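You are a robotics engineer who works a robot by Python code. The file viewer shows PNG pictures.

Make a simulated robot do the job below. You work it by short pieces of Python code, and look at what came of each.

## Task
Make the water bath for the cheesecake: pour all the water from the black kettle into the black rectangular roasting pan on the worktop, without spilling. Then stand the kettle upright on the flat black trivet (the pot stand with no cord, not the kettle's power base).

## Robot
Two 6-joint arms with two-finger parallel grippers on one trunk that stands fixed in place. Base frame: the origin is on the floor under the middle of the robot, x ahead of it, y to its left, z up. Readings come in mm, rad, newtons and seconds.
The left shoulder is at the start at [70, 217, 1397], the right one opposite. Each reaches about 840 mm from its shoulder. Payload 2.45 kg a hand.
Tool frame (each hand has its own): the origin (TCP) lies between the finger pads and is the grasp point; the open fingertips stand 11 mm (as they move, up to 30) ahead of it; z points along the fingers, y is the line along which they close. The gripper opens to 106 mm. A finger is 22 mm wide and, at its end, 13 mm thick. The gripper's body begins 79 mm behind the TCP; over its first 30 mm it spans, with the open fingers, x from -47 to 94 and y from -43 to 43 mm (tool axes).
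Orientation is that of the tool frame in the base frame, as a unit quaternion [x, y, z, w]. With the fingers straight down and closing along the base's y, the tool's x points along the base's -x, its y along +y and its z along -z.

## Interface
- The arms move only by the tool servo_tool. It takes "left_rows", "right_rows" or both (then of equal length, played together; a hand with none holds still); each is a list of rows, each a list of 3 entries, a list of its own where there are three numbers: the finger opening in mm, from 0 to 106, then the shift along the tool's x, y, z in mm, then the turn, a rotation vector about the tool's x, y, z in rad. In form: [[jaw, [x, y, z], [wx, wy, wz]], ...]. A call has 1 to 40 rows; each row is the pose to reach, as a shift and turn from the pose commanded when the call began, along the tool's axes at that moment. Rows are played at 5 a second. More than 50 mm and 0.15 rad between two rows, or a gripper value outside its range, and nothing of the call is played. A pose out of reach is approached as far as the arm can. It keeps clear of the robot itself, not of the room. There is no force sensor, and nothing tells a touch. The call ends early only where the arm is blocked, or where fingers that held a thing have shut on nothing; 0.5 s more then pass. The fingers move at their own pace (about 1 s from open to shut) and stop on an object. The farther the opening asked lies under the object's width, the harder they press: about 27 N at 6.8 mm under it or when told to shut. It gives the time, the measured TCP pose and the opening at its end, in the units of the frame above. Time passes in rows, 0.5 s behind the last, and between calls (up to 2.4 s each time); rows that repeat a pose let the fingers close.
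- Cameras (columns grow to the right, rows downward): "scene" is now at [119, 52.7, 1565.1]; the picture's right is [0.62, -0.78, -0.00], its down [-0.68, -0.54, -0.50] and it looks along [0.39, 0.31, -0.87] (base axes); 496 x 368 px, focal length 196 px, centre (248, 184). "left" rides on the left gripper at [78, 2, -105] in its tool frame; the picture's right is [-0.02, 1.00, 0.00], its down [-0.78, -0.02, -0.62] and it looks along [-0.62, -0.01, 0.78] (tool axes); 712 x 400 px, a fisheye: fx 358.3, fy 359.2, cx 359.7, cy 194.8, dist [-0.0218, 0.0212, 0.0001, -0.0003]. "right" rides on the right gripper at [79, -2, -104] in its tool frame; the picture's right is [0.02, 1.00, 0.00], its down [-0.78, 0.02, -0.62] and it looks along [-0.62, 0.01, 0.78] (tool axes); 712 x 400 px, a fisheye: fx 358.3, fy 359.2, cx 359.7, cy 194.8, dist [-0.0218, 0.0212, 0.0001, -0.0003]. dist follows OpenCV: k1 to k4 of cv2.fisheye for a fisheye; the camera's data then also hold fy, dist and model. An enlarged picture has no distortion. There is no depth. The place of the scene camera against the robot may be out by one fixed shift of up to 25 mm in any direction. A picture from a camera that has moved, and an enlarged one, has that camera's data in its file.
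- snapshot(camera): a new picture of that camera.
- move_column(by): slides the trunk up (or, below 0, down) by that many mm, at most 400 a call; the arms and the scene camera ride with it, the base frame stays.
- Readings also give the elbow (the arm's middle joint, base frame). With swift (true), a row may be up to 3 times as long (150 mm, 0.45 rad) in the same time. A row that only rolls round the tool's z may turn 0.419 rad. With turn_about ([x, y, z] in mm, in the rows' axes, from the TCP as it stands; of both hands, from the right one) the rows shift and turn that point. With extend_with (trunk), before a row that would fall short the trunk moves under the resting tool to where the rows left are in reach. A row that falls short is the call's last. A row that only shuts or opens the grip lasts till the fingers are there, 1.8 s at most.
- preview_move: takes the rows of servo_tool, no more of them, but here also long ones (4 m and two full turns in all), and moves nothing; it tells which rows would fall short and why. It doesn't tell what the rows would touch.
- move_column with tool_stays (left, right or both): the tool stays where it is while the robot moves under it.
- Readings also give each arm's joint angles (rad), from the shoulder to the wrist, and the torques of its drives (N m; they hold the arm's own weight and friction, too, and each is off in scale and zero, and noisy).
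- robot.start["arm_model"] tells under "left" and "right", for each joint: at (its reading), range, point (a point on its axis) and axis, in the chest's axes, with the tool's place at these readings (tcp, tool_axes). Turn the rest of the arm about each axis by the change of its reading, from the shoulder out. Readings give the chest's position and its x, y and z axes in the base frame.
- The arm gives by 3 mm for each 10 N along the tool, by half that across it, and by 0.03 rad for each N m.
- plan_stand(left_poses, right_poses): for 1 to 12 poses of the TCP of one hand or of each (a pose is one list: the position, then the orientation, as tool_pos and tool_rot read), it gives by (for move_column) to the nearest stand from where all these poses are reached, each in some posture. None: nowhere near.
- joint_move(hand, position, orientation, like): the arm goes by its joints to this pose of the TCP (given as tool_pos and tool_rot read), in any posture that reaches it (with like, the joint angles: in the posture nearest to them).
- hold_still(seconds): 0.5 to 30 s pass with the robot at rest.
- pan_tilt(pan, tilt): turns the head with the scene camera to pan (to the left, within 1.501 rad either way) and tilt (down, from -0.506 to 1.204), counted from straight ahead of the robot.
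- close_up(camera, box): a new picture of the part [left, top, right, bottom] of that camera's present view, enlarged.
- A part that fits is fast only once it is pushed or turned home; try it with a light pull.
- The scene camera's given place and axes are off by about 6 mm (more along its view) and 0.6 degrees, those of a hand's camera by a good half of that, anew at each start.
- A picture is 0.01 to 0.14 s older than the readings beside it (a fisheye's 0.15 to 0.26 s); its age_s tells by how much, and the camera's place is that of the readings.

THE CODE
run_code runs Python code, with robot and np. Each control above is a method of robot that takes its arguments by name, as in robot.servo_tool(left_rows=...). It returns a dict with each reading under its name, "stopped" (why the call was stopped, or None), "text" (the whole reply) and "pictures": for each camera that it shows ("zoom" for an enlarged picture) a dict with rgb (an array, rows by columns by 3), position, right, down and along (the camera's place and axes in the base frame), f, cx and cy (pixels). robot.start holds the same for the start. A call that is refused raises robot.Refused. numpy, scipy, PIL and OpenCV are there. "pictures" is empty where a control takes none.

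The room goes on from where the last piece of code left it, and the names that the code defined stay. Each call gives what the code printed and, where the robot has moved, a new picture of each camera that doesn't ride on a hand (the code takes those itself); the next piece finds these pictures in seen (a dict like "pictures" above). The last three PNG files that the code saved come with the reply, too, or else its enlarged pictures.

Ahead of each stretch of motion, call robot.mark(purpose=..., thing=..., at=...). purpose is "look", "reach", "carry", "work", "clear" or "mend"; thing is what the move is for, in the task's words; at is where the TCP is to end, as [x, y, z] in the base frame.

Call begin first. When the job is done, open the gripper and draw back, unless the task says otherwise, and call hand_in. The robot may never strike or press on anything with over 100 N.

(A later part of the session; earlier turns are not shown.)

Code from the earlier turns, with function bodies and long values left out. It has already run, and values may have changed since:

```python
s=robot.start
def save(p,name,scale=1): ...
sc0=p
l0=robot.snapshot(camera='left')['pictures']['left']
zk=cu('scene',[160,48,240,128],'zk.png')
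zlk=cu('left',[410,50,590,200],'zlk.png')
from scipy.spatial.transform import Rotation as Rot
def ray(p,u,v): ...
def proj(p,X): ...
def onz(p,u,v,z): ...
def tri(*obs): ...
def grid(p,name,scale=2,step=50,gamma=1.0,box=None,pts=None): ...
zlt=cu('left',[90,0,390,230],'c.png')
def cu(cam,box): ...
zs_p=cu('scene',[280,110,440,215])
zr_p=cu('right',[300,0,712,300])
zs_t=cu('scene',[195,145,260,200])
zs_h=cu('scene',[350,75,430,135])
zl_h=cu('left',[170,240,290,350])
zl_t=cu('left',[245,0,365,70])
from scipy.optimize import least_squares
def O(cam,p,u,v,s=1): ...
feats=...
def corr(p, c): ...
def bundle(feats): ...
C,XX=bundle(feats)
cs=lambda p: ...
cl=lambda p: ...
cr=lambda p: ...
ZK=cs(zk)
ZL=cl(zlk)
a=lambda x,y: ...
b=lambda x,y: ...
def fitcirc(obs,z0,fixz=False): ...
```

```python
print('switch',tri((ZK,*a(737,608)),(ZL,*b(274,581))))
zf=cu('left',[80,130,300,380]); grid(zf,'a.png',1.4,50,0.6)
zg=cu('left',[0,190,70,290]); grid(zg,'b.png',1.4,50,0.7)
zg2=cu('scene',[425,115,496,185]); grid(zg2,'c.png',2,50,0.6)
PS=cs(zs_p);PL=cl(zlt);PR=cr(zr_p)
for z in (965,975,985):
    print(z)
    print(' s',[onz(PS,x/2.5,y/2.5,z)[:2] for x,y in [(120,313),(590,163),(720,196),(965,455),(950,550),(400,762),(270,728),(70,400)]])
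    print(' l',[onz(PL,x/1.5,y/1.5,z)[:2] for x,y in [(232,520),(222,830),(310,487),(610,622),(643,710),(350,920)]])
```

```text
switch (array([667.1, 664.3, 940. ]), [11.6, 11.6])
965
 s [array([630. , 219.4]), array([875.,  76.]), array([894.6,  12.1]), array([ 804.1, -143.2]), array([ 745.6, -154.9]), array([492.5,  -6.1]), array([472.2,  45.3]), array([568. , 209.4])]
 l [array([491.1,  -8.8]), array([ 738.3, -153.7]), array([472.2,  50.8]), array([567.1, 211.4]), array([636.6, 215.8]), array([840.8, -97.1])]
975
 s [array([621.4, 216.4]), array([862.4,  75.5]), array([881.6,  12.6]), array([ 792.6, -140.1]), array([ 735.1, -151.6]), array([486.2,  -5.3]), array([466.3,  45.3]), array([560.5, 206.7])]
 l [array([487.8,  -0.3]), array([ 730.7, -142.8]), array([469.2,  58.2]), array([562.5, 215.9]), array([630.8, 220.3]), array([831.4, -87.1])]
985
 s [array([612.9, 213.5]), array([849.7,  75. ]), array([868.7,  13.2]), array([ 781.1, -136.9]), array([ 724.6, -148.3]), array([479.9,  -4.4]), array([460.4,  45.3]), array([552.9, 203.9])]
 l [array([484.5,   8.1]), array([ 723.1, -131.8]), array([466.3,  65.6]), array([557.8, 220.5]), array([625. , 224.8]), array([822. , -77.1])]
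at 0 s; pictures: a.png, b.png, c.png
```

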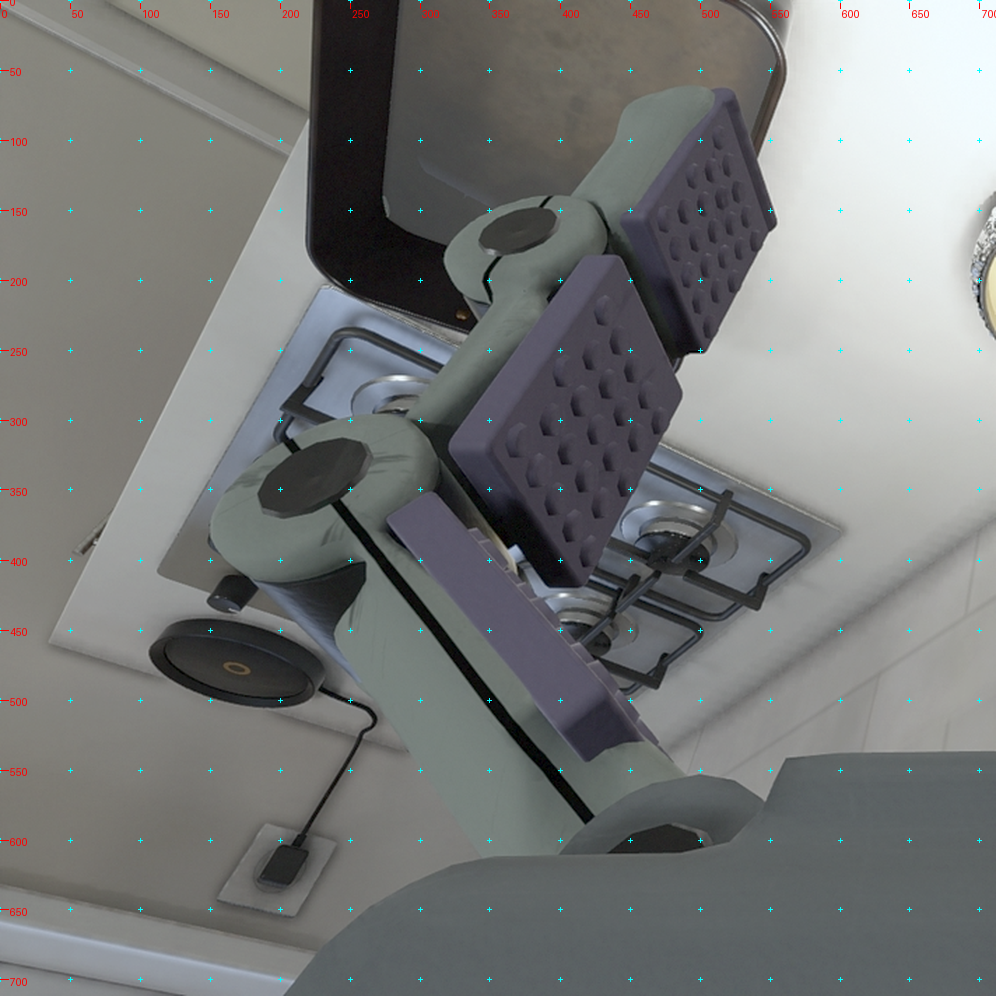

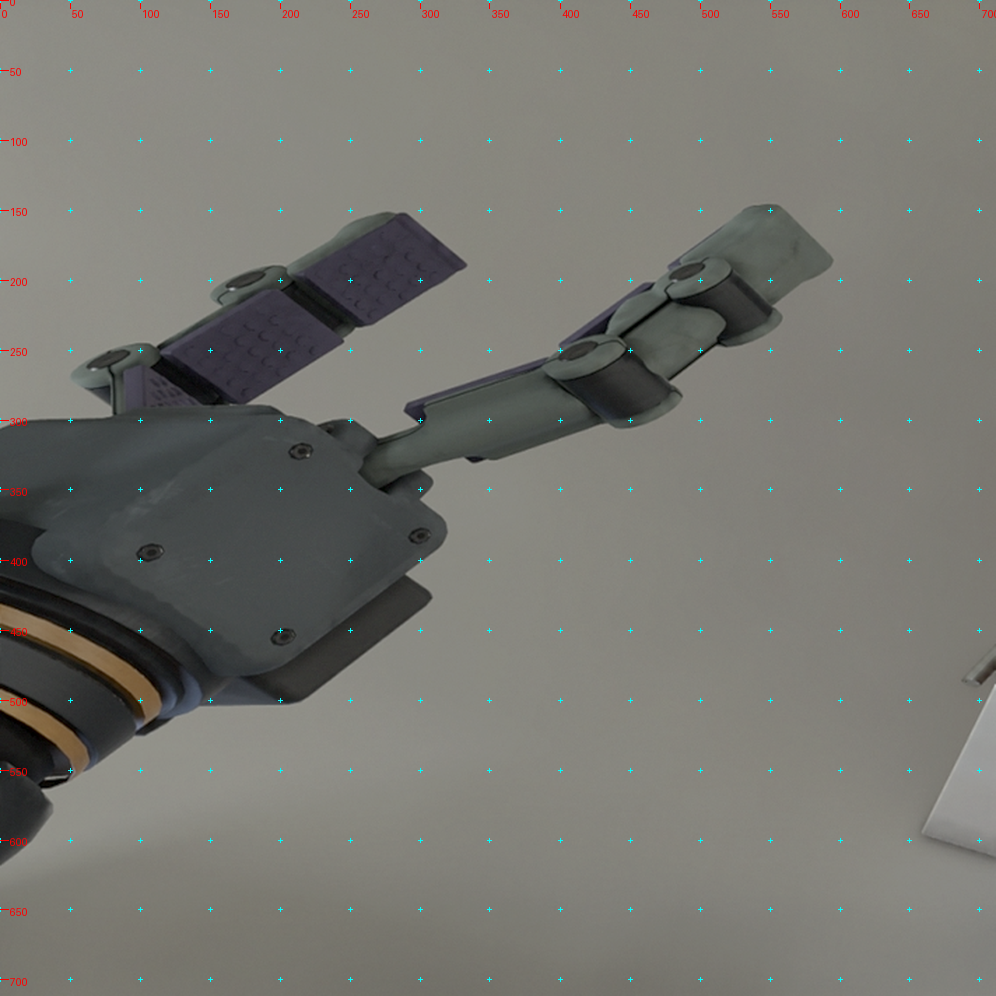

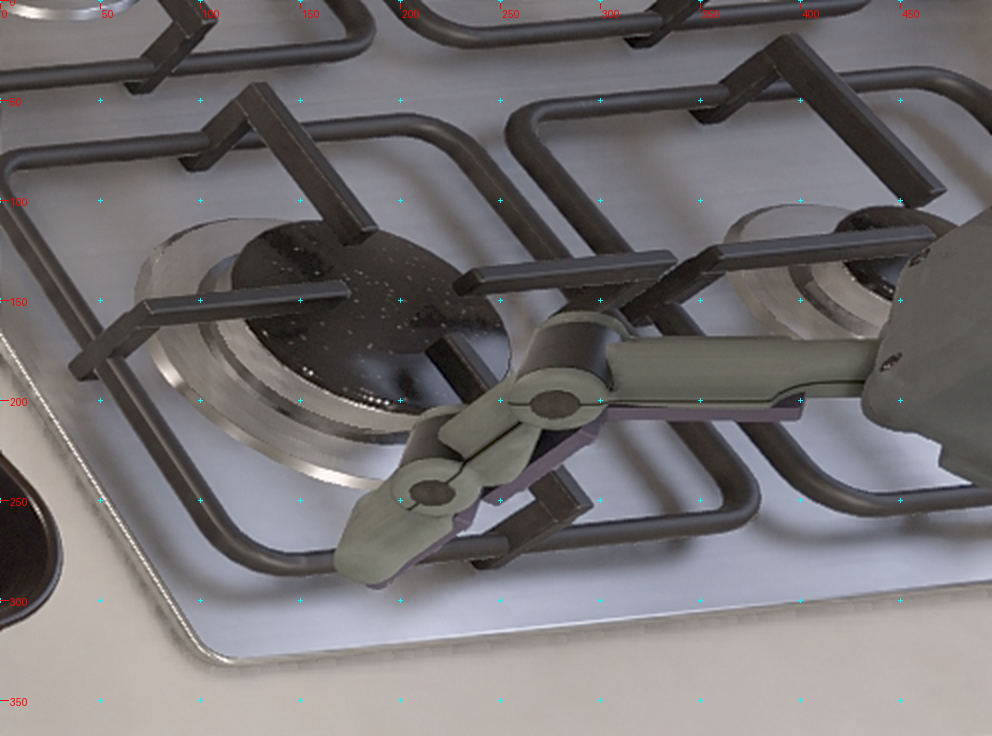

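```python
Rt=Rot.from_quat(s['left_tool_rot']).as_matrix(); Pt=np.array(s['left_tool_pos'])
def tool_on(p,u,v,ax,val,Rt=Rt,Pt=Pt):
    o,d=ray(p,u,v); o=Rt.T@(o-Pt); d=Rt.T@d; return o+d*(val-o[ax])/d[ax]
for x,y in [(727,93),(776,222),(706,350),(634,220),(620,258),(682,398),(586,582),(472,450)]:
    print(tool_on(zf,x/1.4,y/1.4,1,-53.5))
for x,y in [(519,230),(313,477),(436,492),(617,700),(660,860)]:
    print('x',tool_on(zf,x/1.4,y/1.4,0,11))
AM=s['arm_model']
CH=np.array(s['chest axes']).T; CP=np.array(s['chest position'])
def fk(hand,q,dz=0,full=False):
    m=AM[hand]; R=np.eye(3); t=np.zeros(3); pts=[];axs=[]
    for i in range(7):
        p=np.array(m['point'][i]); ax=np.array(m['axis'][i])
        pts.append(R@p+t); axs.append(R@ax)
        if i==2: continue
        Ri=Rot.from_rotvec(ax/np.linalg.norm(ax)*(q[i]-m['at'][i])).as_matrix()
        t=t+R@(p-Ri@p); R=R@Ri
    o=CP+[0,0,dz]
    P=CH@(R@np.array(m['tcp'])+t)+o; RR=CH@R@np.array(m['tool_axes']).T
    if full: return P,RR,np.array(pts)@CH.T+o,np.array(axs)@CH.T
    return P,RR
print(fk('left',s['left_joint angles'],full=True))
print(fk('right',s['right_joint angles']))
print(fk('left',np.zeros(7),full=True))
```

```text
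[ 12.4 -53.5   6.9]
[ -9.8 -53.5   8.7]
[ -8.4 -53.5 -18.5]
[ 13.5 -53.5 -21.2]
[ 12.2 -53.5 -25.9]
[ -8.3 -53.5 -26.3]
[ -7.7 -53.5 -50.4]
[ 14.2 -53.5 -52.6]
x [ 11.  -67.7 -19.3]
x [ 11.  -68.3 -52.4]
x [ 11.  -57.1 -54.1]
x [ 11.  -34.8 -71.6]
x [ 11.  -28.1 -81.4]
(array([ 377.3,  468.5, 1436. ]), array([[-1., -0.,  0.],
       [-0.,  1.,  0.],
       [-0.,  0., -1.]]), array([[  70. ,  147.4, 1397.6],
       [  70. ,  216.4, 1397.7],
       [  59.1,  288.1, 1449.6],
       [  62.4,  455.6, 1577.1],
       [ 161.4,  475.8, 1613.1],
       [ 376.8,  468.2, 1653. ],
       [ 376.9,  468.2, 1598. ]]), array([[-0. , -1. ,  0. ],
       [ 1. ,  0. ,  0.2],
       [ 0. ,  0. ,  0. ],
       [ 0.2,  0.6, -0.8],
       [-1. ,  0. , -0.2],
       [-0. , -1. , -0. ],
       [-0. , -0. ,  1. ]]))
(array([ 637.8, -217. , 1154.1]), array([[-1.,  0.,  0.],
       [ 0.,  1., -0.],
       [-0., -0., -1.]]))
(array([ 70.3, 216.4, 560.7]), array([[-1.,  0.,  0.],
       [ 0.,  1.,  0.],
       [-0.,  0., -1.]]), array([[  70. ,  147.4, 1397.6],
       [  70. ,  216.4, 1397.7],
       [  70. ,  216.4, 1308.5],
       [  99.6,  216.4, 1100. ],
       [  70.1,  216.4,  996.9],
       [  70.2,  216.4,  777.7],
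       [  70.3,  216.3,  722.7]]), array([[-0., -1.,  0.],
       [ 1.,  0.,  0.],
       [ 0.,  0.,  0.],
       [ 0., -1., -0.],
       [-0., -0.,  1.],
       [-0., -1., -0.],
       [-0., -0.,  1.]]))
at 0 s; pictures: none, as the robot has not moved
```

```python
nW=np.array([np.cos(np.radians(44.5)),np.sin(np.radians(44.5)),0]); tW=np.array([-nW[1],nW[0],0])
L0=cl(l0); S0=cs(sc0)
print('front edge',[onz(PS,x/2.5,y/2.5,894)@nW for x,y in [(10,816),(700,745),(1200,690)]])
print('wall',[onz(cs(zs_h),x/2,y/2,894)@nW for x,y in [(50,104),(900,38)]],[onz(ZK,*a(x,y),894)@nW for x,y in [(20,632),(880,565)]])
for x,y in [(510,541),(650,475),(775,402),(870,340),(1060,190)]:
    o,d=ray(L0,x/1.5,y/1.5); print('cab',o@nW,o[2],round(d[2]/(d@nW),3))
KC=np.array([586.7,722.5,893.]); psi0=np.radians(98.8)
fw=np.array([np.cos(psi0),np.sin(psi0),0]); lf=np.array([-fw[1],fw[0],0])
def onplane(p,u,v,P0,n):
    o,d=ray(p,u,v); return o+d*((P0-o)@n)/(d@n)
def rz(X): return np.array([-(X-KC)@fw,X[2]])
print([rz(onplane(ZL,*b(*q),KC,lf)) for q in [(238,411),(170,430),(120,452),(98,480),(115,545),(150,620),(180,668),(250,690),(320,680),(400,662)]])
print([rz(onplane(ZK,*a(*q),KC,lf)) for q in [(610,768),(660,772),(700,762),(710,730),(690,620),(660,480),(640,420),(600,375),(550,360),(490,352)]])
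print('cake',fitcirc([(PL,(x/1.5,y/1.5)) for x,y in [(824,880),(860,815),(950,788),(1040,820),(870,945),(960,975),(1040,950)]]+[(PR,(x/1.6,y/1.6)) for x,y in [(832,820),(900,738),(1000,680),(1100,647),(900,860),(1000,847),(1100,812)]],960))
zc=cu('left',[480,90,712,400]); grid(zc,'a.png',1.3,50,0.5)
zc2=cu('right',[560,200,712,400]); grid(zc2,'b.png',1.3,50,0.7)
zc3=cu('scene',[120,0,260,60]); grid(zc3,'c.png',1.6,50,0.7)
```

```text
front edge [np.float64(367.2155203612679), np.float64(367.7441917936001), np.float64(369.96991568116715)]
wall [np.float64(1037.020436076738), np.float64(1038.9709169645769)] [np.float64(1029.3759601025495), np.float64(1031.066326873383)]
cab 547.2908345078007 1537.1244208308829 -0.713
cab 547.2908345078007 1537.1244208308829 -0.712
cab 547.2908345078007 1537.1244208308829 -0.718
cab 547.2908345078007 1537.1244208308829 -0.717
cab 547.2908345078007 1537.1244208308829 -0.715
[array([ 74.4, 934. ]), array([ 96. , 938.9]), array([112.7, 947.6]), array([121.8, 962.5]), array([ 123.5, 1001.3]), array([ 121.4, 1042.8]), array([ 118.3, 1067.6]), array([ 103.6, 1082.1]), array([  86.3, 1082.3]), array([  65.8, 1079.7])]
[array([ 75.4, 934.4]), array([ 97.2, 941.7]), array([115.2, 953.1]), array([121.6, 968.3]), array([ 120.8, 1008.9]), array([ 118.1, 1055.5]), array([ 114.4, 1073.2]), array([ 102.3, 1083.2]), array([  84.4, 1082.1]), array([  61.8, 1077.5])]
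cake (array([824. , 433.1, 108.9, 960.1]), np.float64(6.976488273626657))
at 0 s; pictures: a.png, b.png, c.png
```

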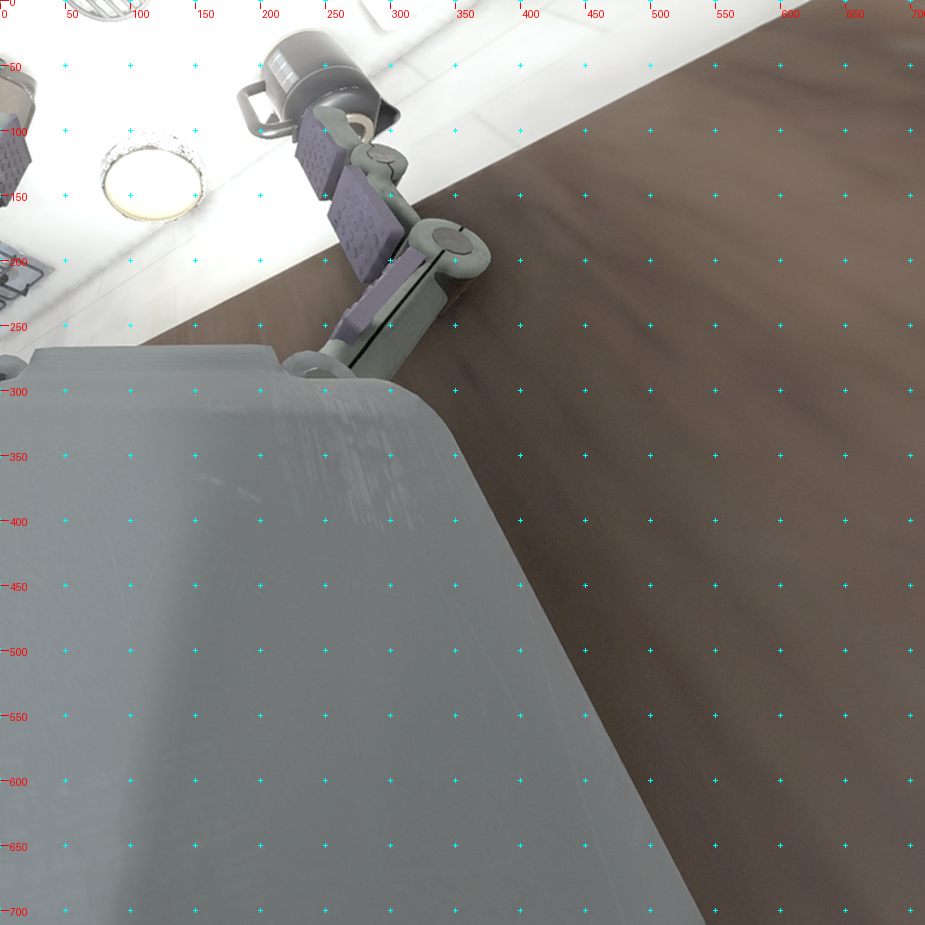

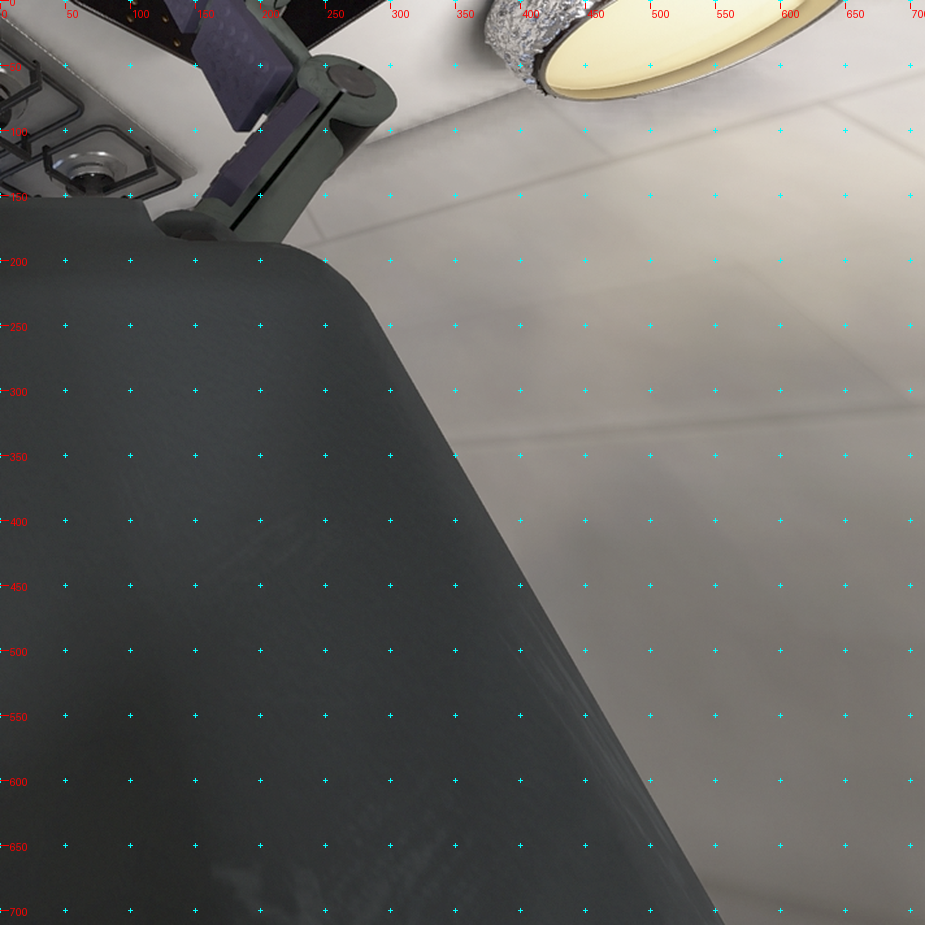

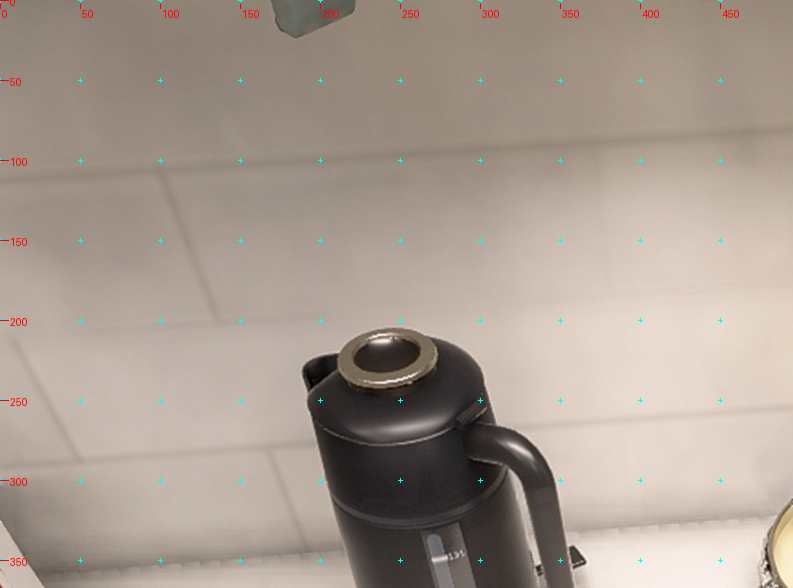

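```python
np.set_printoptions(precision=2,suppress=True,linewidth=160)
IDX=[0,1,3,4,5,6]
def ik(hand,P,R,q0,dz=0):
    rg=np.array(AM[hand]['range'])[IDX]
    q=np.array(q0,float).copy()
    for it in range(60):
        p,r,pts,axs=fk(hand,q,dz,True)
        e=np.r_[P-p,200*Rot.from_matrix(R@r.T).as_rotvec()]
        if np.linalg.norm(e)<0.02: break
        J=np.array([np.r_[np.cross(axs[i],p-pts[i]),200*axs[i]] for i in IDX]).T
        dq=np.linalg.solve(J.T@J+4*np.eye(6),J.T@e); m=np.abs(dq).max()
        if m>0.4: dq*=0.4/m
        q[IDX]=np.clip(q[IDX]+dq,rg[:,0],rg[:,1])
    return q,np.linalg.norm(e)
rng=np.random.default_rng(0)
def ikall(hand,P,R,dz=0,n=30):
    rg=np.array(AM[hand]['range']); out=[]
    for k in range(n):
        q,e=ik(hand,P,R,rng.uniform(rg[:,0],rg[:,1]),dz)
        if e<0.5 and not any(np.abs(q-o).max()<0.05 for o in out): out.append(q)
    return out
def Rk(psi,th=0):  # kettle frame: x spout, y left, z up ; th tilt forward (deg)
    return Rot.from_euler('ZY',[psi,th],degrees=True).as_matrix()
def Rg(phi,top=True): # tool in kettle frame
    p=np.radians(phi); z=np.array([np.cos(p),0,-np.sin(p)]); x=np.array([np.sin(p),0,np.cos(p)])*(1 if top else -1)
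    return np.stack([x,np.cross(z,x),z],1)
G=np.array([-100,0,135.]); LIP=np.array([85,0,200.])
for top in (True,False):
    print('top',top)
    for name,P,R,dz in [('grasp',KC+Rk(98.8)@G,Rk(98.8),-200),
        ('pour30',np.array([600,60,1130])+Rk(70,30)@(G-LIP),Rk(70,30),-50),
        ('pour70',np.array([600,60,1040])+Rk(70,70)@(G-LIP),Rk(70,70),-50),
        ('pour115',np.array([600,60,990])+Rk(75,115)@(G-LIP),Rk(75,115),-50),
        ('place',np.array([395,375,912])+Rk(75)@G,Rk(75),-50)]:
        for q in ikall('left',P,R@Rg(36,top),dz): print(name,q,fk('left',q,dz,True)[2][[3,5]].round().tolist())
```

```text
top True
grasp [ 1.13  0.42  0.    0.64 -0.74 -1.56 -1.87] [[329.0, 338.0, 1109.0], [629.0, 450.0, 1156.0]]
pour115 [ 1.03  0.09  0.    0.86  1.19 -2.   -1.44] [[339.0, 242.0, 1219.0], [654.0, 262.0, 1290.0]]
top False
grasp [ 1.13  0.42  0.    0.64 -0.74 -1.56  1.27] [[329.0, 338.0, 1110.0], [629.0, 450.0, 1156.0]]
pour115 [ 1.03  0.09  0.    0.86  1.19 -1.99  1.71] [[339.0, 242.0, 1219.0], [654.0, 262.0, 1290.0]]
at 0 s; pictures: none, as the robot has not moved
```

```python
import copy,time
def ikfree(hand,P,R,q0,dz=0):
    old=AM[hand]['range']; rg=np.array(old); rg[5]=[-3.1,0]; rg[4]=[-6,6]; rg[6]=[-6,6]; rg[1,0]=-1.5; rg[3]=[0.19,3]
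    AM[hand]['range']=rg
    try: return ik(hand,P,R,q0,dz)
    finally: AM[hand]['range']=old
qn=np.array([1.0,0.2,0,1.0,0,-1.5,1.3])
t=time.time()
print('place')
for dz in (-150,-50,60):
    for psi in (-60,-30,0,20,40,60,80,100):
        q,e=ikfree('left',np.array([395,375,912])+Rk(psi)@G,Rk(psi)@Rg(36,False),qn,dz); print(dz,psi,q,round(e,1))
print('pour')
for dz in (60,):
  for psi in (-130,-110,-90,-70,-30,0,30,50,70):
    for th in (20,45,70,90,112):
        R=Rk(psi,th); lip=np.array([600,60,np.interp(th,[20,45,60,75,90],[1160,1116,1073,1024,990])])
        q,e=ikfree('left',lip+R@(G-LIP),R@Rg(36,False),qn*[1,1,1,1,1,1,psi/70],dz); print(dz,psi,th,q,round(e,1))
print(time.time()-t)
```

```text
place
-150 -60 [ 0.05  1.2   0.    2.2   1.41 -1.01  0.06] 283.9
-150 -30 [-0.28  1.95  0.    2.6   1.48 -0.57  0.65] 297.1
-150 0 [ 0.32  2.27  0.    2.98 -1.52 -2.49  5.31] 745.3
-150 20 [-1.12  1.66  0.    2.91 -1.37 -2.23  6.  ] 430.3
-150 40 [-0.55  1.83  0.    2.92  0.39 -1.88  2.27] 37.4
-150 60 [-1.15 -1.5   0.    2.65 -4.42 -2.56  4.45] 540.3
-150 80 [-1.15 -1.5   0.    2.5  -4.42 -2.49  4.33] 539.9
-150 100 [ 0.27 -0.58  0.    1.95 -1.68 -1.85  1.05] 0.0
-50 -60 [-0.31  1.2   0.    1.92  1.32 -0.66 -0.4 ] 210.7
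-50 -30 [-0.49  1.23  0.    2.52  1.4  -0.8   0.21] 337.0
-50 0 [-0.54  1.73  0.    2.79  1.29 -0.93  1.23] 329.5
-50 20 [-1.14  1.46  0.    2.74 -0.98 -1.73  1.71] 169.9
-50 40 [-0.9  -0.77  0.    2.66 -0.49 -0.66  0.05] 0.0
-50 60 [-1.15 -1.5   0.    2.52  1.69 -2.42 -1.92] 533.8
-50 80 [-0.28 -0.9   0.    2.16 -1.66 -1.14  1.09] 0.0
-50 100 [ 0.12 -0.48  0.    1.83 -1.49 -1.81  1.31] 0.0
60 -60 [-1.03  1.46  0.    1.7   0.95  0.   -0.37] 177.9
60 -30 [-1.01  1.56  0.    2.03  4.66 -0.63 -3.76] 235.1
60 0 [-1.1   1.55  0.    2.39 -1.36 -1.03  2.35] 290.4
60 20 [-1.1   0.74  0.    2.34 -0.74 -0.79  1.56] 0.0
60 40 [-0.85 -0.18  0.    2.31 -0.84 -0.73  0.94] 0.0
60 60 [-0.61 -0.57  0.    2.15 -1.28 -0.86  1.1 ] 0.0
60 80 [-0.28 -0.52  0.    1.89 -1.42 -1.3   1.37] 0.0
60 100 [ 0.07 -0.35  0.    1.57 -1.29 -1.75  1.62] 0.0
pour
60 -130 20 [ 1.52  0.12  0.    0.19  0.41 -1.47 -2.41] 85.5
60 -130 45 [ 1.61  0.01  0.    0.19  0.12 -1.41 -2.29] 29.9
60 -130 70 [ 0.99 -0.21  0.    0.9  -0.36 -1.74 -2.19] 0.0
60 -130 90 [ 0.66 -0.49  0.    1.23 -0.94 -1.56 -2.19] 0.0
60 -130 112 [ 0.34 -0.82  0.    1.29 -1.68 -1.24 -1.97] 0.0
60 -110 20 [ 1.31  0.22  0.    0.19  0.56 -1.69 -2.11] 68.4
60 -110 45 [ 1.15  0.07  0.    0.67  0.18 -1.88 -1.94] 0.0
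60 -110 70 [ 0.9  -0.2   0.    1.07 -0.42 -1.9  -1.92] 0.0
60 -110 90 [ 0.75 -0.47  0.    1.08 -0.99 -1.74 -1.84] 0.0
60 -110 112 [ 0.74 -0.67  0.    0.79 -1.49 -1.69 -1.58] 0.0
60 -90 20 [ 0.78  0.34  0.    1.05  0.87 -1.9  -1.55] 0.0
60 -90 45 [ 0.82  0.13  0.    1.27  0.28 -2.1  -1.52] 0.0
60 -90 70 [ 0.81 -0.21  0.    1.23 -0.48 -2.05 -1.64] 0.0
60 -90 90 [ 0.86 -0.43  0.    0.91 -0.93 -1.92 -1.49] 0.0
60 -90 112 [ 1.34 -0.55  0.    0.19 -0.95 -1.86 -0.98] 22.6
60 -70 20 [ 0.36  0.5   0.    1.67  1.07 -1.74 -0.99] 0.0
60 -70 45 [ 0.6   0.14  0.    1.66  0.33 -2.2  -1.09] 0.0
60 -70 70 [ 0.74 -0.24  0.    1.36 -0.52 -2.19 -1.33] 0.0
60 -70 90 [ 0.98 -0.39  0.    0.72 -0.78 -2.07 -1.11] 0.0
60 -70 112 [ 1.34 -0.5   0.    0.19 -0.77 -1.99 -0.78] 60.2
60 -30 20 [-0.14  0.03  0.    2.4   0.31 -1.72 -0.38] 0.0
60 -30 45 [ 0.3  -0.34  0.    2.13 -0.34 -2.27 -0.68] 0.0
60 -30 70 [ 0.63 -0.36  0.    1.5  -0.54 -2.38 -0.62] 0.0
60 -30 90 [ 1.29 -0.31  0.    0.19 -0.24 -2.1  -0.26] 0.0
60 -30 112 [ 1.17 -0.36  0.    0.42 -0.36 -2.26 -0.29] 114.7
60 0 20 [-0.75 -1.5   0.    2.56  0.76 -0.25 -5.28] 654.2
60 0 45 [-0.07 -1.45  0.    2.11 -1.35 -1.44 -0.54] 0.0
60 0 70 [ 0.61 -0.46  0.    1.5  -0.43 -2.39  0.05] 0.0
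60 0 90 [ 1.24 -0.26  0.    0.28  0.09 -2.14  0.29] 0.0
60 0 112 [ 1.26 -0.2   0.    0.29  0.2  -2.2   0.32] 101.6
60 30 20 [-1.15 -1.5   0.    2.2  -5.69 -2.47  2.89] 501.1
60 30 45 [ 0.57 -0.75  0.    1.69 -6.   -2.65 -6.  ] 304.3
60 30 70 [ 0.65 -0.51  0.    1.39 -0.25 -2.29  0.74] 0.0
60 30 90 [ 1.05 -0.22  0.    0.64  0.36 -2.15  0.87] 0.0
60 30 112 [ 1.35 -0.07  0.    0.19  0.61 -2.01  0.75] 160.5
60 50 20 [-0.07 -1.34  0.    1.31 -1.93 -1.22  1.27] 0.0
60 50 45 [ 0.41 -1.01  0.    1.42 -1.1  -1.82  0.97] 0.0
60 50 70 [ 0.72 -0.51  0.    1.28 -0.14 -2.15  1.18] 0.0
60 50 90 [ 0.94 -0.2   0.    0.84  0.48 -2.07  1.23] 0.0
60 50 112 [ 1.25 -0.    0.    0.19  0.82 -1.93  1.03] 37.0
60 70 20 [ 1.15 -0.81  0.    0.2  -0.84 -1.72  2.  ] 9.6
60 70 45 [ 0.85 -0.76  0.    0.93 -0.67 -1.9   1.62] 0.0
60 70 70 [ 0.81 -0.49  0.    1.13 -0.06 -2.    1.57] 0.0
60 70 90 [ 0.84 -0.2   0.    1.02  0.52 -1.95  1.56] 0.0
60 70 112 [ 1.07  0.04  0.    0.47  0.99 -1.88  1.33] 0.0
0.6311814785003662
at 0 s; pictures: none, as the robot has not moved
```

```python
zs_l=cu('scene',[0,30,190,170]); grid(zs_l,'a.png',2,50,0.8)
zl_l=cu('left',[470,0,712,130]); grid(zl_l,'b.png',1.4,50,0.9)
```

```text
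at 0 s; pictures: a.png, b.png
```

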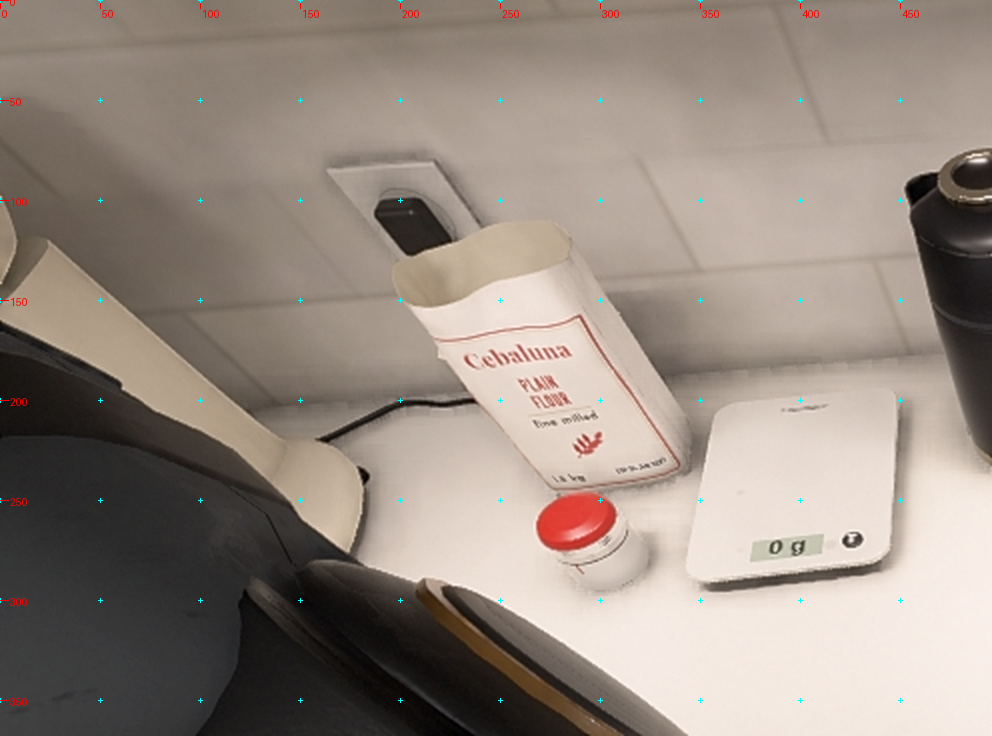

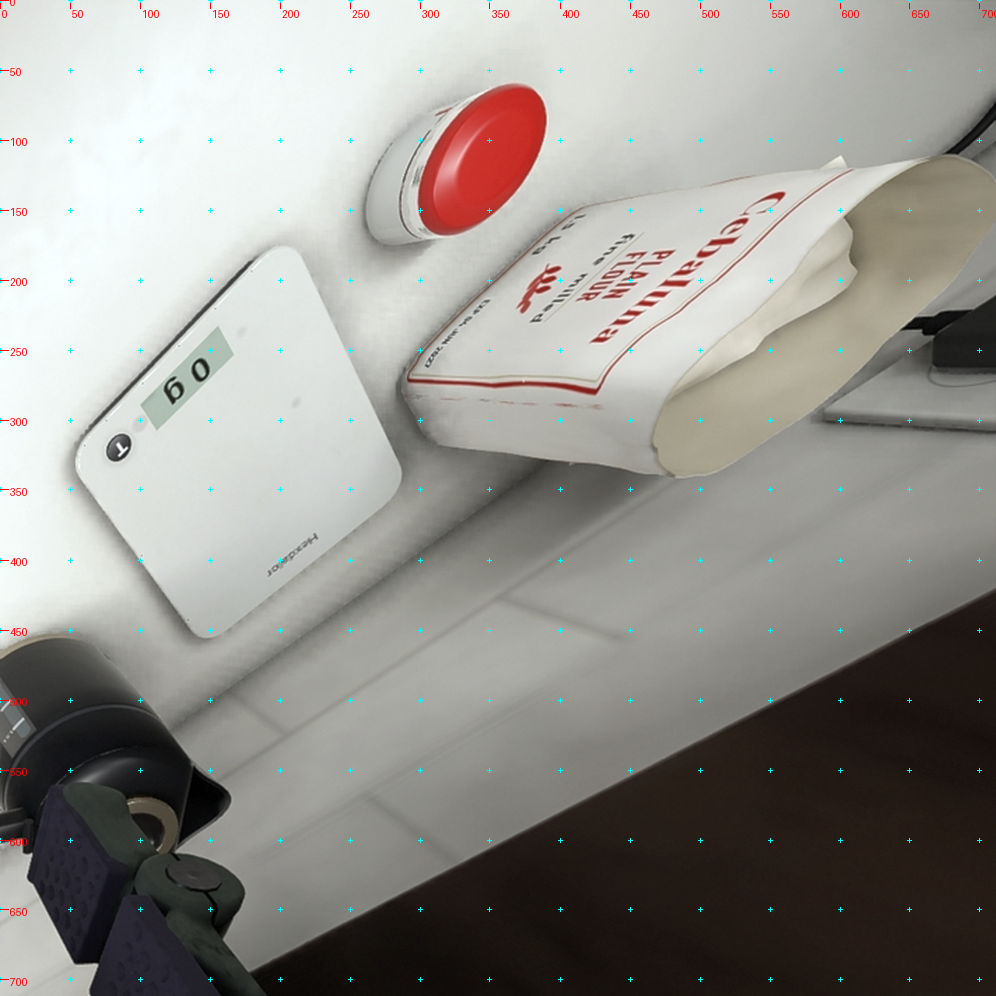

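```python
print('scale T',tri((cs(zs_l),852/2,540/2),(cl(zl_l),118/1.4,448/1.4)))
print('jar',tri((cs(zs_l),575/2,516/2),(cl(zl_l),490/1.4,160/1.4)))
print('flour',tri((cs(zs_l),582/2,316/2),(cl(zl_l),598/1.4,392/1.4)), 'mixer',onz(cs(zs_l),350/2,545/2,893))
PHI=33; G=np.array([-107,0,66.]); RG=Rg(PHI,False)
PC=np.array([684,31.]); pa=np.array([np.cos(np.radians(-30.4)),np.sin(np.radians(-30.4))]); pb=np.array([-pa[1],pa[0]]); PH=(188,134)
def panmargin(p): d=np.array(p[:2])-PC; return min(PH[0]-abs(d@pa),PH[1]-abs(d@pb))
lipz=lambda th:np.interp(th,[0,20,30,45,60,75,85,120],[1190,1178,1162,1122,1078,1030,1005,995])
best=[]
for psi in (-130,-120,-110,-100,-90,-80,-70,-60,-50,-40,-30):
  for lx in (590,610,630,650,670,690):
    for ly in (80,100,120,140):
        if panmargin((lx,ly))<65: continue
        q=np.array([0.9,0.2,0,1.0,0.5,-1.8,-1.6]); m=[]
        for th in (30,45,60,75,90,108):
            R=Rk(psi,th); q,e=ikfree('left',np.array([lx,ly,lipz(th)])+R@(G-LIP),R@RG,q,65)
            m.append([q[5]+2.007,q[1]+0.401,(q[3]-0.19)*0.3-e*0.01])
        m=np.min(m,0); best.append((m.min(),psi,lx,ly,round(panmargin((lx,ly))),m))
best.sort(key=lambda t:-t[0])
for b_ in best[:25]: print(b_[1:])
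```

```text
scale T (array([364.35, 732.75, 909.22]), [0.4, 0.4])
jar (array([224.07, 897.05, 946.54]), [3.1, 3.1])
flour (array([ 332.86,  945.94, 1046.25]), [2.5, 2.5]) mixer [  93.03 1093.98  893.  ]
(-90, 630, 120, 85, array([0.09, 0.04, 0.05]))
(-90, 610, 140, 69, array([0.04, 0.04, 0.12]))
(-90, 630, 100, 102, array([0.08, 0.02, 0.11]))
(-90, 610, 120, 79, array([0.03, 0.01, 0.15]))
(-90, 630, 80, 117, array([ 0.07, -0.01,  0.08]))
(-90, 610, 100, 89, array([ 0.01, -0.02,  0.18]))
(-80, 630, 140, 67, array([-0.02,  0.1 ,  0.11]))
(-80, 630, 120, 85, array([-0.02,  0.07,  0.07]))
(-80, 630, 100, 102, array([-0.04,  0.05, -0.01]))
(-90, 630, 140, 67, array([ 0.1 ,  0.07, -0.04]))
(-90, 610, 80, 99, array([ 0.  , -0.04,  0.17]))
(-90, 590, 100, 72, array([-0.04, -0.05,  0.23]))
(-90, 650, 80, 109, array([ 0.14,  0.01, -0.07]))
(-80, 610, 140, 69, array([-0.07,  0.07,  0.19]))
(-80, 610, 120, 79, array([-0.08,  0.04,  0.16]))
(-90, 590, 80, 82, array([-0.05, -0.08,  0.22]))
(-80, 610, 100, 89, array([-0.09,  0.02,  0.14]))
(-80, 610, 80, 99, array([-0.1 , -0.01,  0.1 ]))
(-100, 590, 80, 82, array([ 0.06, -0.11,  0.04]))
(-70, 630, 140, 67, array([-0.12,  0.12, -0.03]))
(-80, 590, 100, 72, array([-0.13, -0.02,  0.2 ]))
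(-70, 630, 100, 102, array([-0.13,  0.07, -0.12]))
(-80, 590, 80, 82, array([-0.14, -0.04,  0.18]))
(-70, 610, 140, 69, array([-0.17,  0.1 ,  0.13]))
(-70, 610, 120, 79, array([-0.17,  0.07,  0.1 ]))
at 0 s; pictures: none, as the robot has not moved
```

```python
def handpts(gap=106):
    pts=[]
    for x in (-47,0,47,94):
        for y in (-43,0,43):
            for z in (-79,-109,-135): pts.append([x,y,z])
    tip=30-19*(gap/106)**2
    for sg in (-1,1):
        for x in (-11,11):
            pts+= [[x,sg*gap/2,tip],[x,sg*(gap/2+13),tip],[x,sg*(gap/2+27),tip-30],[x,sg*(gap/2+27),tip-62]]
    return np.array(pts,float)
def spheres(q,dz,gap=106):
    P,R,pts,ax=fk('left',q,dz,True)
    S=[np.r_[p,3] for p in handpts(gap)@R.T+P]
    for A,B,r in [(pts[1],pts[3],65),(pts[3],pts[5],55),(pts[5],P-R[:,2]*130,50)]:
        S+=[np.r_[A+(B-A)*t,r] for t in np.linspace(0,1,6)]
    return np.array(S),P,R,pts
def cyl(S,c,r,ztop):
    d=np.hypot(S[:,0]-c[0],S[:,1]-c[1])-r; h=S[:,2]-ztop
    return (np.where((d<0)&(h<0),np.maximum(d,h),np.hypot(np.maximum(d,0),np.maximum(h,0)))-S[:,3]).min()
def cab(S):
    n=S[:,:3]@nW; out=[]
    for nf in (650,700,750,786):
        zb=1537-0.715*(nf-547); out.append((np.hypot(np.maximum(nf-n,0),np.maximum(zb-S[:,2],0))-S[:,3]).min())
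    return min(out)
def top(S):
    n=S[:,:3]@nW; return (np.hypot(np.maximum(367-n,0),np.maximum(S[:,2]-895,0))-S[:,3]).min()
Rgr=Rk(98.8)@RG; Pgr=KC+Rk(98.8)@G
DZ=-220
print('grasp',Pgr,ik('left',Pgr,Rgr,qn,DZ))
Ppre=Pgr-Rgr[:,2]*110
qpre,e=ik('left',Ppre,Rgr,qn,DZ); print(Ppre,qpre,e)
q0=np.array(s['left_joint angles'])
for t in np.linspace(0,1,16):
    S,P,R,pts=spheres(q0+(qpre-q0)*t,DZ)
    print(round(t,2),P.round(),pts[5].round(),pts[3].round(),'cab %.0f top %.0f kettle %.0f cake %.0f flour %.0f'%(cab(S),top(S),cyl(S,KC,85,1128),cyl(S,(824,433),115,970),cyl(S,(320,1010),90,1100)))
quat=lambda R:Rot.from_matrix(R).as_quat().tolist()
print(robot.plan_stand(left_poses=[Pgr.tolist()+quat(Rgr),Ppre.tolist()+quat(Rgr)])['text'])
print(robot.plan_stand(left_poses=[(np.array([630,110,lipz(th)])+Rk(-90,th)@(G-LIP)).tolist()+quat(Rk(-90,th)@RG) for th in (30,45,60,75,90,108)])['text'])
```

```text
grasp [603.07 616.76 959.  ] (array([ 1.07,  0.39,  0.  ,  0.58, -0.79, -1.49,  1.39]), np.float64(0.0010031647317522224))
[ 617.18  525.59 1018.91] [ 1.05  0.24  0.    0.83 -0.89 -1.73  1.28] 3.5046829235196686e-05
0.0 [ 377.  469. 1216.] [ 377.  468. 1433.] [  62.  456. 1357.] cab 6 top 262 kettle 200 cake 395 flour 394
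0.07 [ 387.  520. 1208.] [ 368.  505. 1424.] [  61.  477. 1325.] cab -3 top 262 kettle 168 cake 373 flour 348
0.13 [ 395.  568. 1196.] [ 362.  539. 1409.] [  64.  493. 1291.] cab 2 top 262 kettle 145 cake 356 flour 302
0.2 [ 402.  612. 1179.] [ 360.  569. 1387.] [  71.  505. 1256.] cab 5 top 258 kettle 126 cake 343 flour 258
0.27 [ 409.  650. 1156.] [ 363.  594. 1361.] [  83.  512. 1221.] cab 16 top 239 kettle 86 cake 334 flour 219
0.33 [ 417.  680. 1130.] [ 371.  612. 1331.] [  99.  514. 1187.] cab 28 top 213 kettle 49 cake 327 flour 189
0.4 [ 427.  702. 1101.] [ 386.  623. 1299.] [ 118.  511. 1155.] cab 45 top 184 kettle 21 cake 314 flour 171
0.47 [ 438.  716. 1070.] [ 405.  627. 1266.] [ 141.  503. 1127.] cab 61 top 154 kettle -1 cake 298 flour 167
0.53 [ 453.  719. 1041.] [ 430.  622. 1234.] [ 166.  489. 1102.] cab 84 top 124 kettle -24 cake 280 flour 172
0.6 [ 470.  714. 1015.] [ 459.  608. 1204.] [ 193.  472. 1081.] cab 110 top 98 kettle -43 cake 257 flour 188
0.67 [490. 700. 994.] [ 492.  585. 1178.] [ 220.  449. 1066.] cab 134 top 76 kettle -55 cake 220 flour 213
0.73 [513. 679. 981.] [ 526.  554. 1158.] [ 248.  423. 1055.] cab 155 top 61 kettle -57 cake 175 flour 246
0.8 [538. 650. 975.] [ 560.  513. 1143.] [ 274.  393. 1049.] cab 170 top 56 kettle -33 cake 130 flour 287
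0.87 [565. 614. 980.] [ 592.  464. 1134.] [ 298.  361. 1048.] cab 180 top 61 kettle 4 cake 89 flour 333
0.93 [591. 573. 994.] [ 621.  408. 1132.] [ 319.  325. 1052.] cab 185 top 72 kettle 50 cake 56 flour 384
1.0 [ 617.  526. 1019.] [ 645.  346. 1137.] [ 336.  288. 1061.] cab 189 top 85 kettle 104 cake 32 flour 439
by: None
by: None
at 0 s; pictures: scene
```

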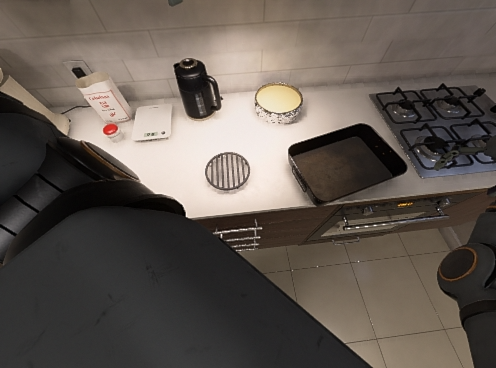

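```python
def ps(P,R): return robot.plan_stand(left_poses=[list(map(float,P))+quat(R)])['text']
for back in (0,60,110,200): print(back,ps(Pgr-Rgr[:,2]*back,Rgr))
for dx in (10,20,40,60,100): print('dx',dx,ps(Pgr-[dx,0,0],Rgr))
for th in (30,45,60,75,90,108):
    print(th,ps(np.array([630,110,lipz(th)])+Rk(-90,th)@(G-LIP),Rk(-90,th)@RG))
def row(P,R,jaw,P0,R0): return [float(jaw),(R0.T@(P-P0)).tolist(),Rot.from_matrix(R0.T@R).as_rotvec().tolist()]
print(robot.preview_move(left_rows=[row(Pgr,Rgr,106,Pt,Rt)])['text'])
```

```text
0 by: None
60 by: None
110 by: -300.0
200 by: -200.0
dx 10 by: None
dx 20 by: -300.0
dx 40 by: -300.0
dx 60 by: -300.0
dx 100 by: -300.0
30 by: None
45 by: 0.0
60 by: None
75 by: None
90 by: 0.0
108 by: None
left hand would fall short: row 1 (row 1: joint 2 at its end (1 is at the shoulder); short by 157.0 mm and 0.559 rad; the last pose is in reach with the trunk moved by -150.0 mm; with extend_with the robot looks for a place from which the rows are in reach)
at 0 s; pictures: scene
```

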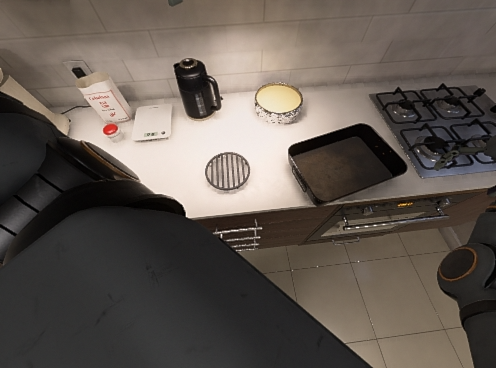

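```python
for th in (30,45,60,75,90,108,115):
    print(th,robot.preview_move(left_rows=[row(np.array([630,110,lipz(th)])+Rk(-90,th)@(G-LIP),Rk(-90,th)@RG,106,Pt,Rt)])['text'])
TR=np.array([395.3,375.1,912.])
for psi in (-80,-70,-60,-45,-30,0):
    print(psi,ik('left',TR+Rk(psi)@G,Rk(psi)@RG,np.array([0,0.8,0,1.3,1.2,-1.0,-1.0]),65))
```

```text
30 left hand would fall short: row 1 (row 1: joint 4 at its end (1 is at the shoulder); short by 148.0 mm and 0.593 rad; another posture of the arm reaches the last pose; with extend_with the robot looks for a place from which the rows are in reach)
45 left hand would fall short: row 1 (row 1: joint 2 at its end (1 is at the shoulder); short by 143.0 mm and 0.576 rad; another posture of the arm reaches the last pose; with extend_with the robot looks for a place from which the rows are in reach)
60 left hand would fall short: row 1 (row 1: joint 2 at its end (1 is at the shoulder); short by 206.0 mm and 0.838 rad; the last pose is in reach with the trunk moved by 50.0 mm; with extend_with the robot looks for a place from which the rows are in reach)
75 left hand would fall short: row 1 (row 1: joint 2 at its end (1 is at the shoulder); short by 264.0 mm and 1.047 rad; the last pose is in reach with the trunk moved by 50.0 mm; with extend_with the robot looks for a place from which the rows are in reach)
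90 left hand would fall short: row 1 (row 1: joint 2 at its end (1 is at the shoulder); short by 308.0 mm and 1.239 rad; the last pose is in reach with the trunk moved by 50.0 mm; with extend_with the robot looks for a place from which the rows are in reach)
108 left hand would fall short: row 1 (row 1: joint 2 at its end (1 is at the shoulder); short by 356.0 mm and 1.431 rad; no clear posture reaches the last pose from here; with extend_with the robot looks for a place from which the rows are in reach)
115 left hand would fall short: row 1 (row 1: joint 2 at its end (1 is at the shoulder); short by 378.0 mm and 1.501 rad; no clear posture reaches the last pose from here; with extend_with the robot looks for a place from which the rows are in reach)
-80 (array([ 0.33,  0.76,  0.  ,  0.43,  1.61, -1.83, -2.34]), np.float64(39.12311679679036))
-70 (array([ 0.09,  0.84,  0.  ,  0.62,  1.89, -1.6 , -2.22]), np.float64(0.0027458398919619183))
-60 (array([-0.28,  0.93,  0.  ,  0.95,  2.24, -1.31, -2.11]), np.float64(0.0001515838591456293))
-45 (array([-0.72,  1.07,  0.  ,  1.3 ,  2.74, -0.88, -2.2 ]), np.float64(3.673498883178582e-05))
-30 (array([-1.01,  1.17,  0.  ,  1.51,  2.86, -0.62, -2.59]), np.float64(122.58381830854705))
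0 (array([-1.09,  0.85,  0.  ,  1.93,  1.6 ,  0.38, -0.81]), np.float64(0.00048211602749673605))
at 0 s; pictures: scene
```

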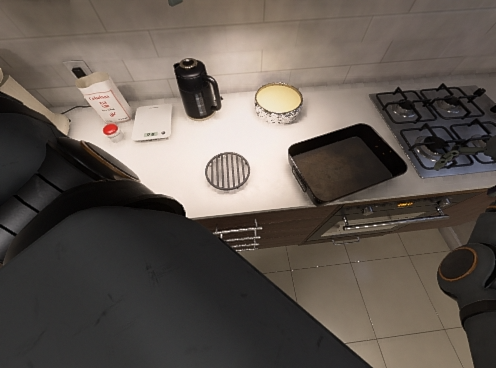

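```python
qp=np.array([0.9,-0.2,0,1.0,-0.5,-1.8,-1.6])
def probe(psi,th,lx,ly,lz=None,G=G,RG=RG):
    P=np.array([lx,ly,lipz(th) if lz is None else lz])+Rk(psi,th)@(G-LIP); R=Rk(psi,th)@RG
    t=robot.preview_move(left_rows=[row(P,R,106,Pt,Rt)])['text'].split(';')
    q,e=ikfree('left',P,R,qp,50)
    print(psi,th,lx,ly,q,round(e,1),fk('left',q,50,True)[2][5].round(),t[2] if len(t)>2 else t)
for args in [(-90,100,630,110),(-90,104,630,110),(-90,108,630,110),(-90,108,630,120),(-90,108,630,130),(-90,108,630,150),(-80,108,620,130),(-80,112,620,140),(-70,112,600,140),(-90,115,630,150),(-90,115,630,170)]: probe(*args)
```

```text
-90 100 630 110 [ 0.96 -0.3   0.    0.88 -0.97 -1.91 -1.63] 0.0 [ 630.   61. 1372.]  another posture of the arm reaches the last pose
-90 104 630 110 [ 0.99 -0.34  0.    0.8  -1.04 -1.91 -1.59] 0.0 [ 630.   35. 1366.]  another posture of the arm reaches the last pose
-90 108 630 110 [ 1.03 -0.37  0.    0.69 -1.1  -1.91 -1.53] 0.0 [ 630.   10. 1359.]  no clear posture reaches the last pose from here
-90 108 630 120 [ 1.01 -0.36  0.    0.73 -1.11 -1.9  -1.56] 0.0 [ 630.   20. 1359.]  no clear posture reaches the last pose from here
-90 108 630 130 [ 0.99 -0.35  0.    0.77 -1.11 -1.9  -1.58] 0.0 [ 630.   30. 1359.]  another posture of the arm reaches the last pose
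-90 108 630 150 [ 0.96 -0.32  0.    0.83 -1.11 -1.89 -1.63] 0.0 [ 630.   50. 1359.]  another posture of the arm reaches the last pose
-80 108 620 130 [ 1.04 -0.33  0.    0.69 -1.07 -2.02 -1.43] 0.0 [ 637.   31. 1359.]  no clear posture reaches the last pose from here
-80 112 620 140 [ 1.11 -0.35  0.    0.54 -1.09 -2.01 -1.37] 0.0 [ 642.   17. 1350.]  no clear posture reaches the last pose from here
-70 112 600 140 [ 1.1  -0.34  0.    0.55 -1.05 -2.14 -1.26] 0.0 [ 643.   22. 1350.]  no clear posture reaches the last pose from here
-90 115 630 150 [ 1.03 -0.37  0.    0.64 -1.21 -1.89 -1.52] 0.0 [ 630.    6. 1342.]  no clear posture reaches the last pose from here
-90 115 630 170 [ 0.99 -0.35  0.    0.73 -1.23 -1.88 -1.58] 0.0 [ 630.   26. 1342.]  the last pose is in reach with the trunk moved by -50.0 mm
at 0 s; pictures: scene
```

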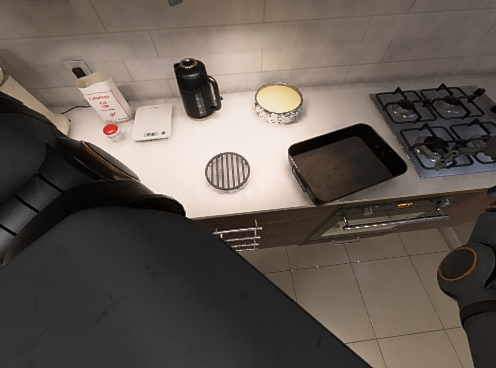

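```python
PHI=31; G=np.array([-107,0,66.]); RG=Rg(PHI,False)
Rgr=Rk(98.8)@RG; Pgr=KC+Rk(98.8)@G; Ppre=Pgr-Rgr[:,2]*100
qpre,e=ik('left',Ppre,Rgr,qn,DZ)
def evalmid(qm,verbose=False):
    Ps=[];ck=[];cc=[]
    for t in np.linspace(0,1,15):
        S,P,R,pts=spheres(q0+(qm-q0)*t,DZ); Ps.append(P); ck.append(min(cyl(S,KC,90,1128),cyl(S,(604,604),20,1095),top(S)-20,cyl(S,(824,433),115,970)+30)); cc.append(cab(S))
        if verbose: print(round(t,2),P.round(),pts[5].round(),pts[3].round(),round(ck[-1]),round(cc[-1]))
    Ps=np.array(Ps); d=Ps[-1]-Ps[0]; tt=np.clip((Ps-Ps[0])@d/(d@d),0,1)
    dev=np.linalg.norm(Ps-Ps[0]-tt[:,None]*d,axis=1).max(); sink=min(Ps[0,2],Ps[-1,2])-Ps[:,2].min()
    L=np.linalg.norm(np.diff(Ps,axis=0),axis=1).sum()+1.2*np.linalg.norm(Ppre-Ps[-1])
    Lq=np.linalg.norm(qm-q0)+1.2*np.linalg.norm(qpre-qm)
    pen=10*max(0,dev-160)+10*max(0,sink-15)+10*max(0,85-min(ck))+10*max(0,6-min(cc))+10*max(0,15-min(cc[2:]))+2000*max(0,qm[1]-0.8)+2000*max(0,-1.9-qm[5])
    if verbose: print(dev,sink,L,Lq,pen)
    return L+150*Lq+pen
from scipy.optimize import minimize
def mk(x): q=np.zeros(7); q[IDX]=x; return q
t=time.time()
r=minimize(lambda x:evalmid(mk(x)),np.array([0.5,0.4,1.9,-0.6,-1.9,0.6]),method='Nelder-Mead',options=dict(maxfev=900,adaptive=True))
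qm=mk(r.x); print(qm,time.time()-t); evalmid(qm,True)
```

```text
[ 0.86  0.8   0.    1.64  0.84 -1.89  0.77] 5.527392387390137
0.0 [ 377.  469. 1216.] [ 377.  468. 1433.] [  62.  456. 1357.] 196 6
0.07 [ 380.  485. 1204.] [ 371.  485. 1421.] [  60.  472. 1332.] 181 7
0.14 [ 386.  499. 1192.] [ 368.  499. 1408.] [  61.  486. 1307.] 166 12
0.21 [ 393.  510. 1179.] [ 367.  510. 1394.] [  64.  497. 1280.] 152 20
0.29 [ 403.  518. 1166.] [ 368.  518. 1380.] [  71.  506. 1253.] 139 32
0.36 [ 416.  522. 1154.] [ 371.  524. 1366.] [  80.  511. 1226.] 127 37
0.43 [ 430.  524. 1142.] [ 377.  525. 1352.] [  91.  514. 1200.] 116 43
0.5 [ 446.  523. 1132.] [ 384.  524. 1340.] [ 106.  513. 1176.] 107 50
0.57 [ 464.  518. 1124.] [ 393.  520. 1329.] [ 122.  510. 1152.] 100 58
0.64 [ 483.  510. 1118.] [ 404.  513. 1319.] [ 140.  503. 1131.] 95 65
0.71 [ 503.  500. 1114.] [ 415.  502. 1312.] [ 160.  494. 1112.] 95 72
0.79 [ 523.  486. 1113.] [ 427.  489. 1307.] [ 181.  482. 1096.] 89 77
0.86 [ 544.  470. 1115.] [ 438.  473. 1305.] [ 203.  467. 1083.] 85 80
0.93 [ 564.  451. 1120.] [ 450.  455. 1305.] [ 225.  450. 1072.] 89 82
1.0 [ 582.  429. 1128.] [ 461.  434. 1308.] [ 247.  430. 1065.] 85 82
85.9314714967903 14.998558598786076 496.41257411417735 4.721114885448208 32.585907095859596
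at 0 s; pictures: none, as the robot has not moved
```

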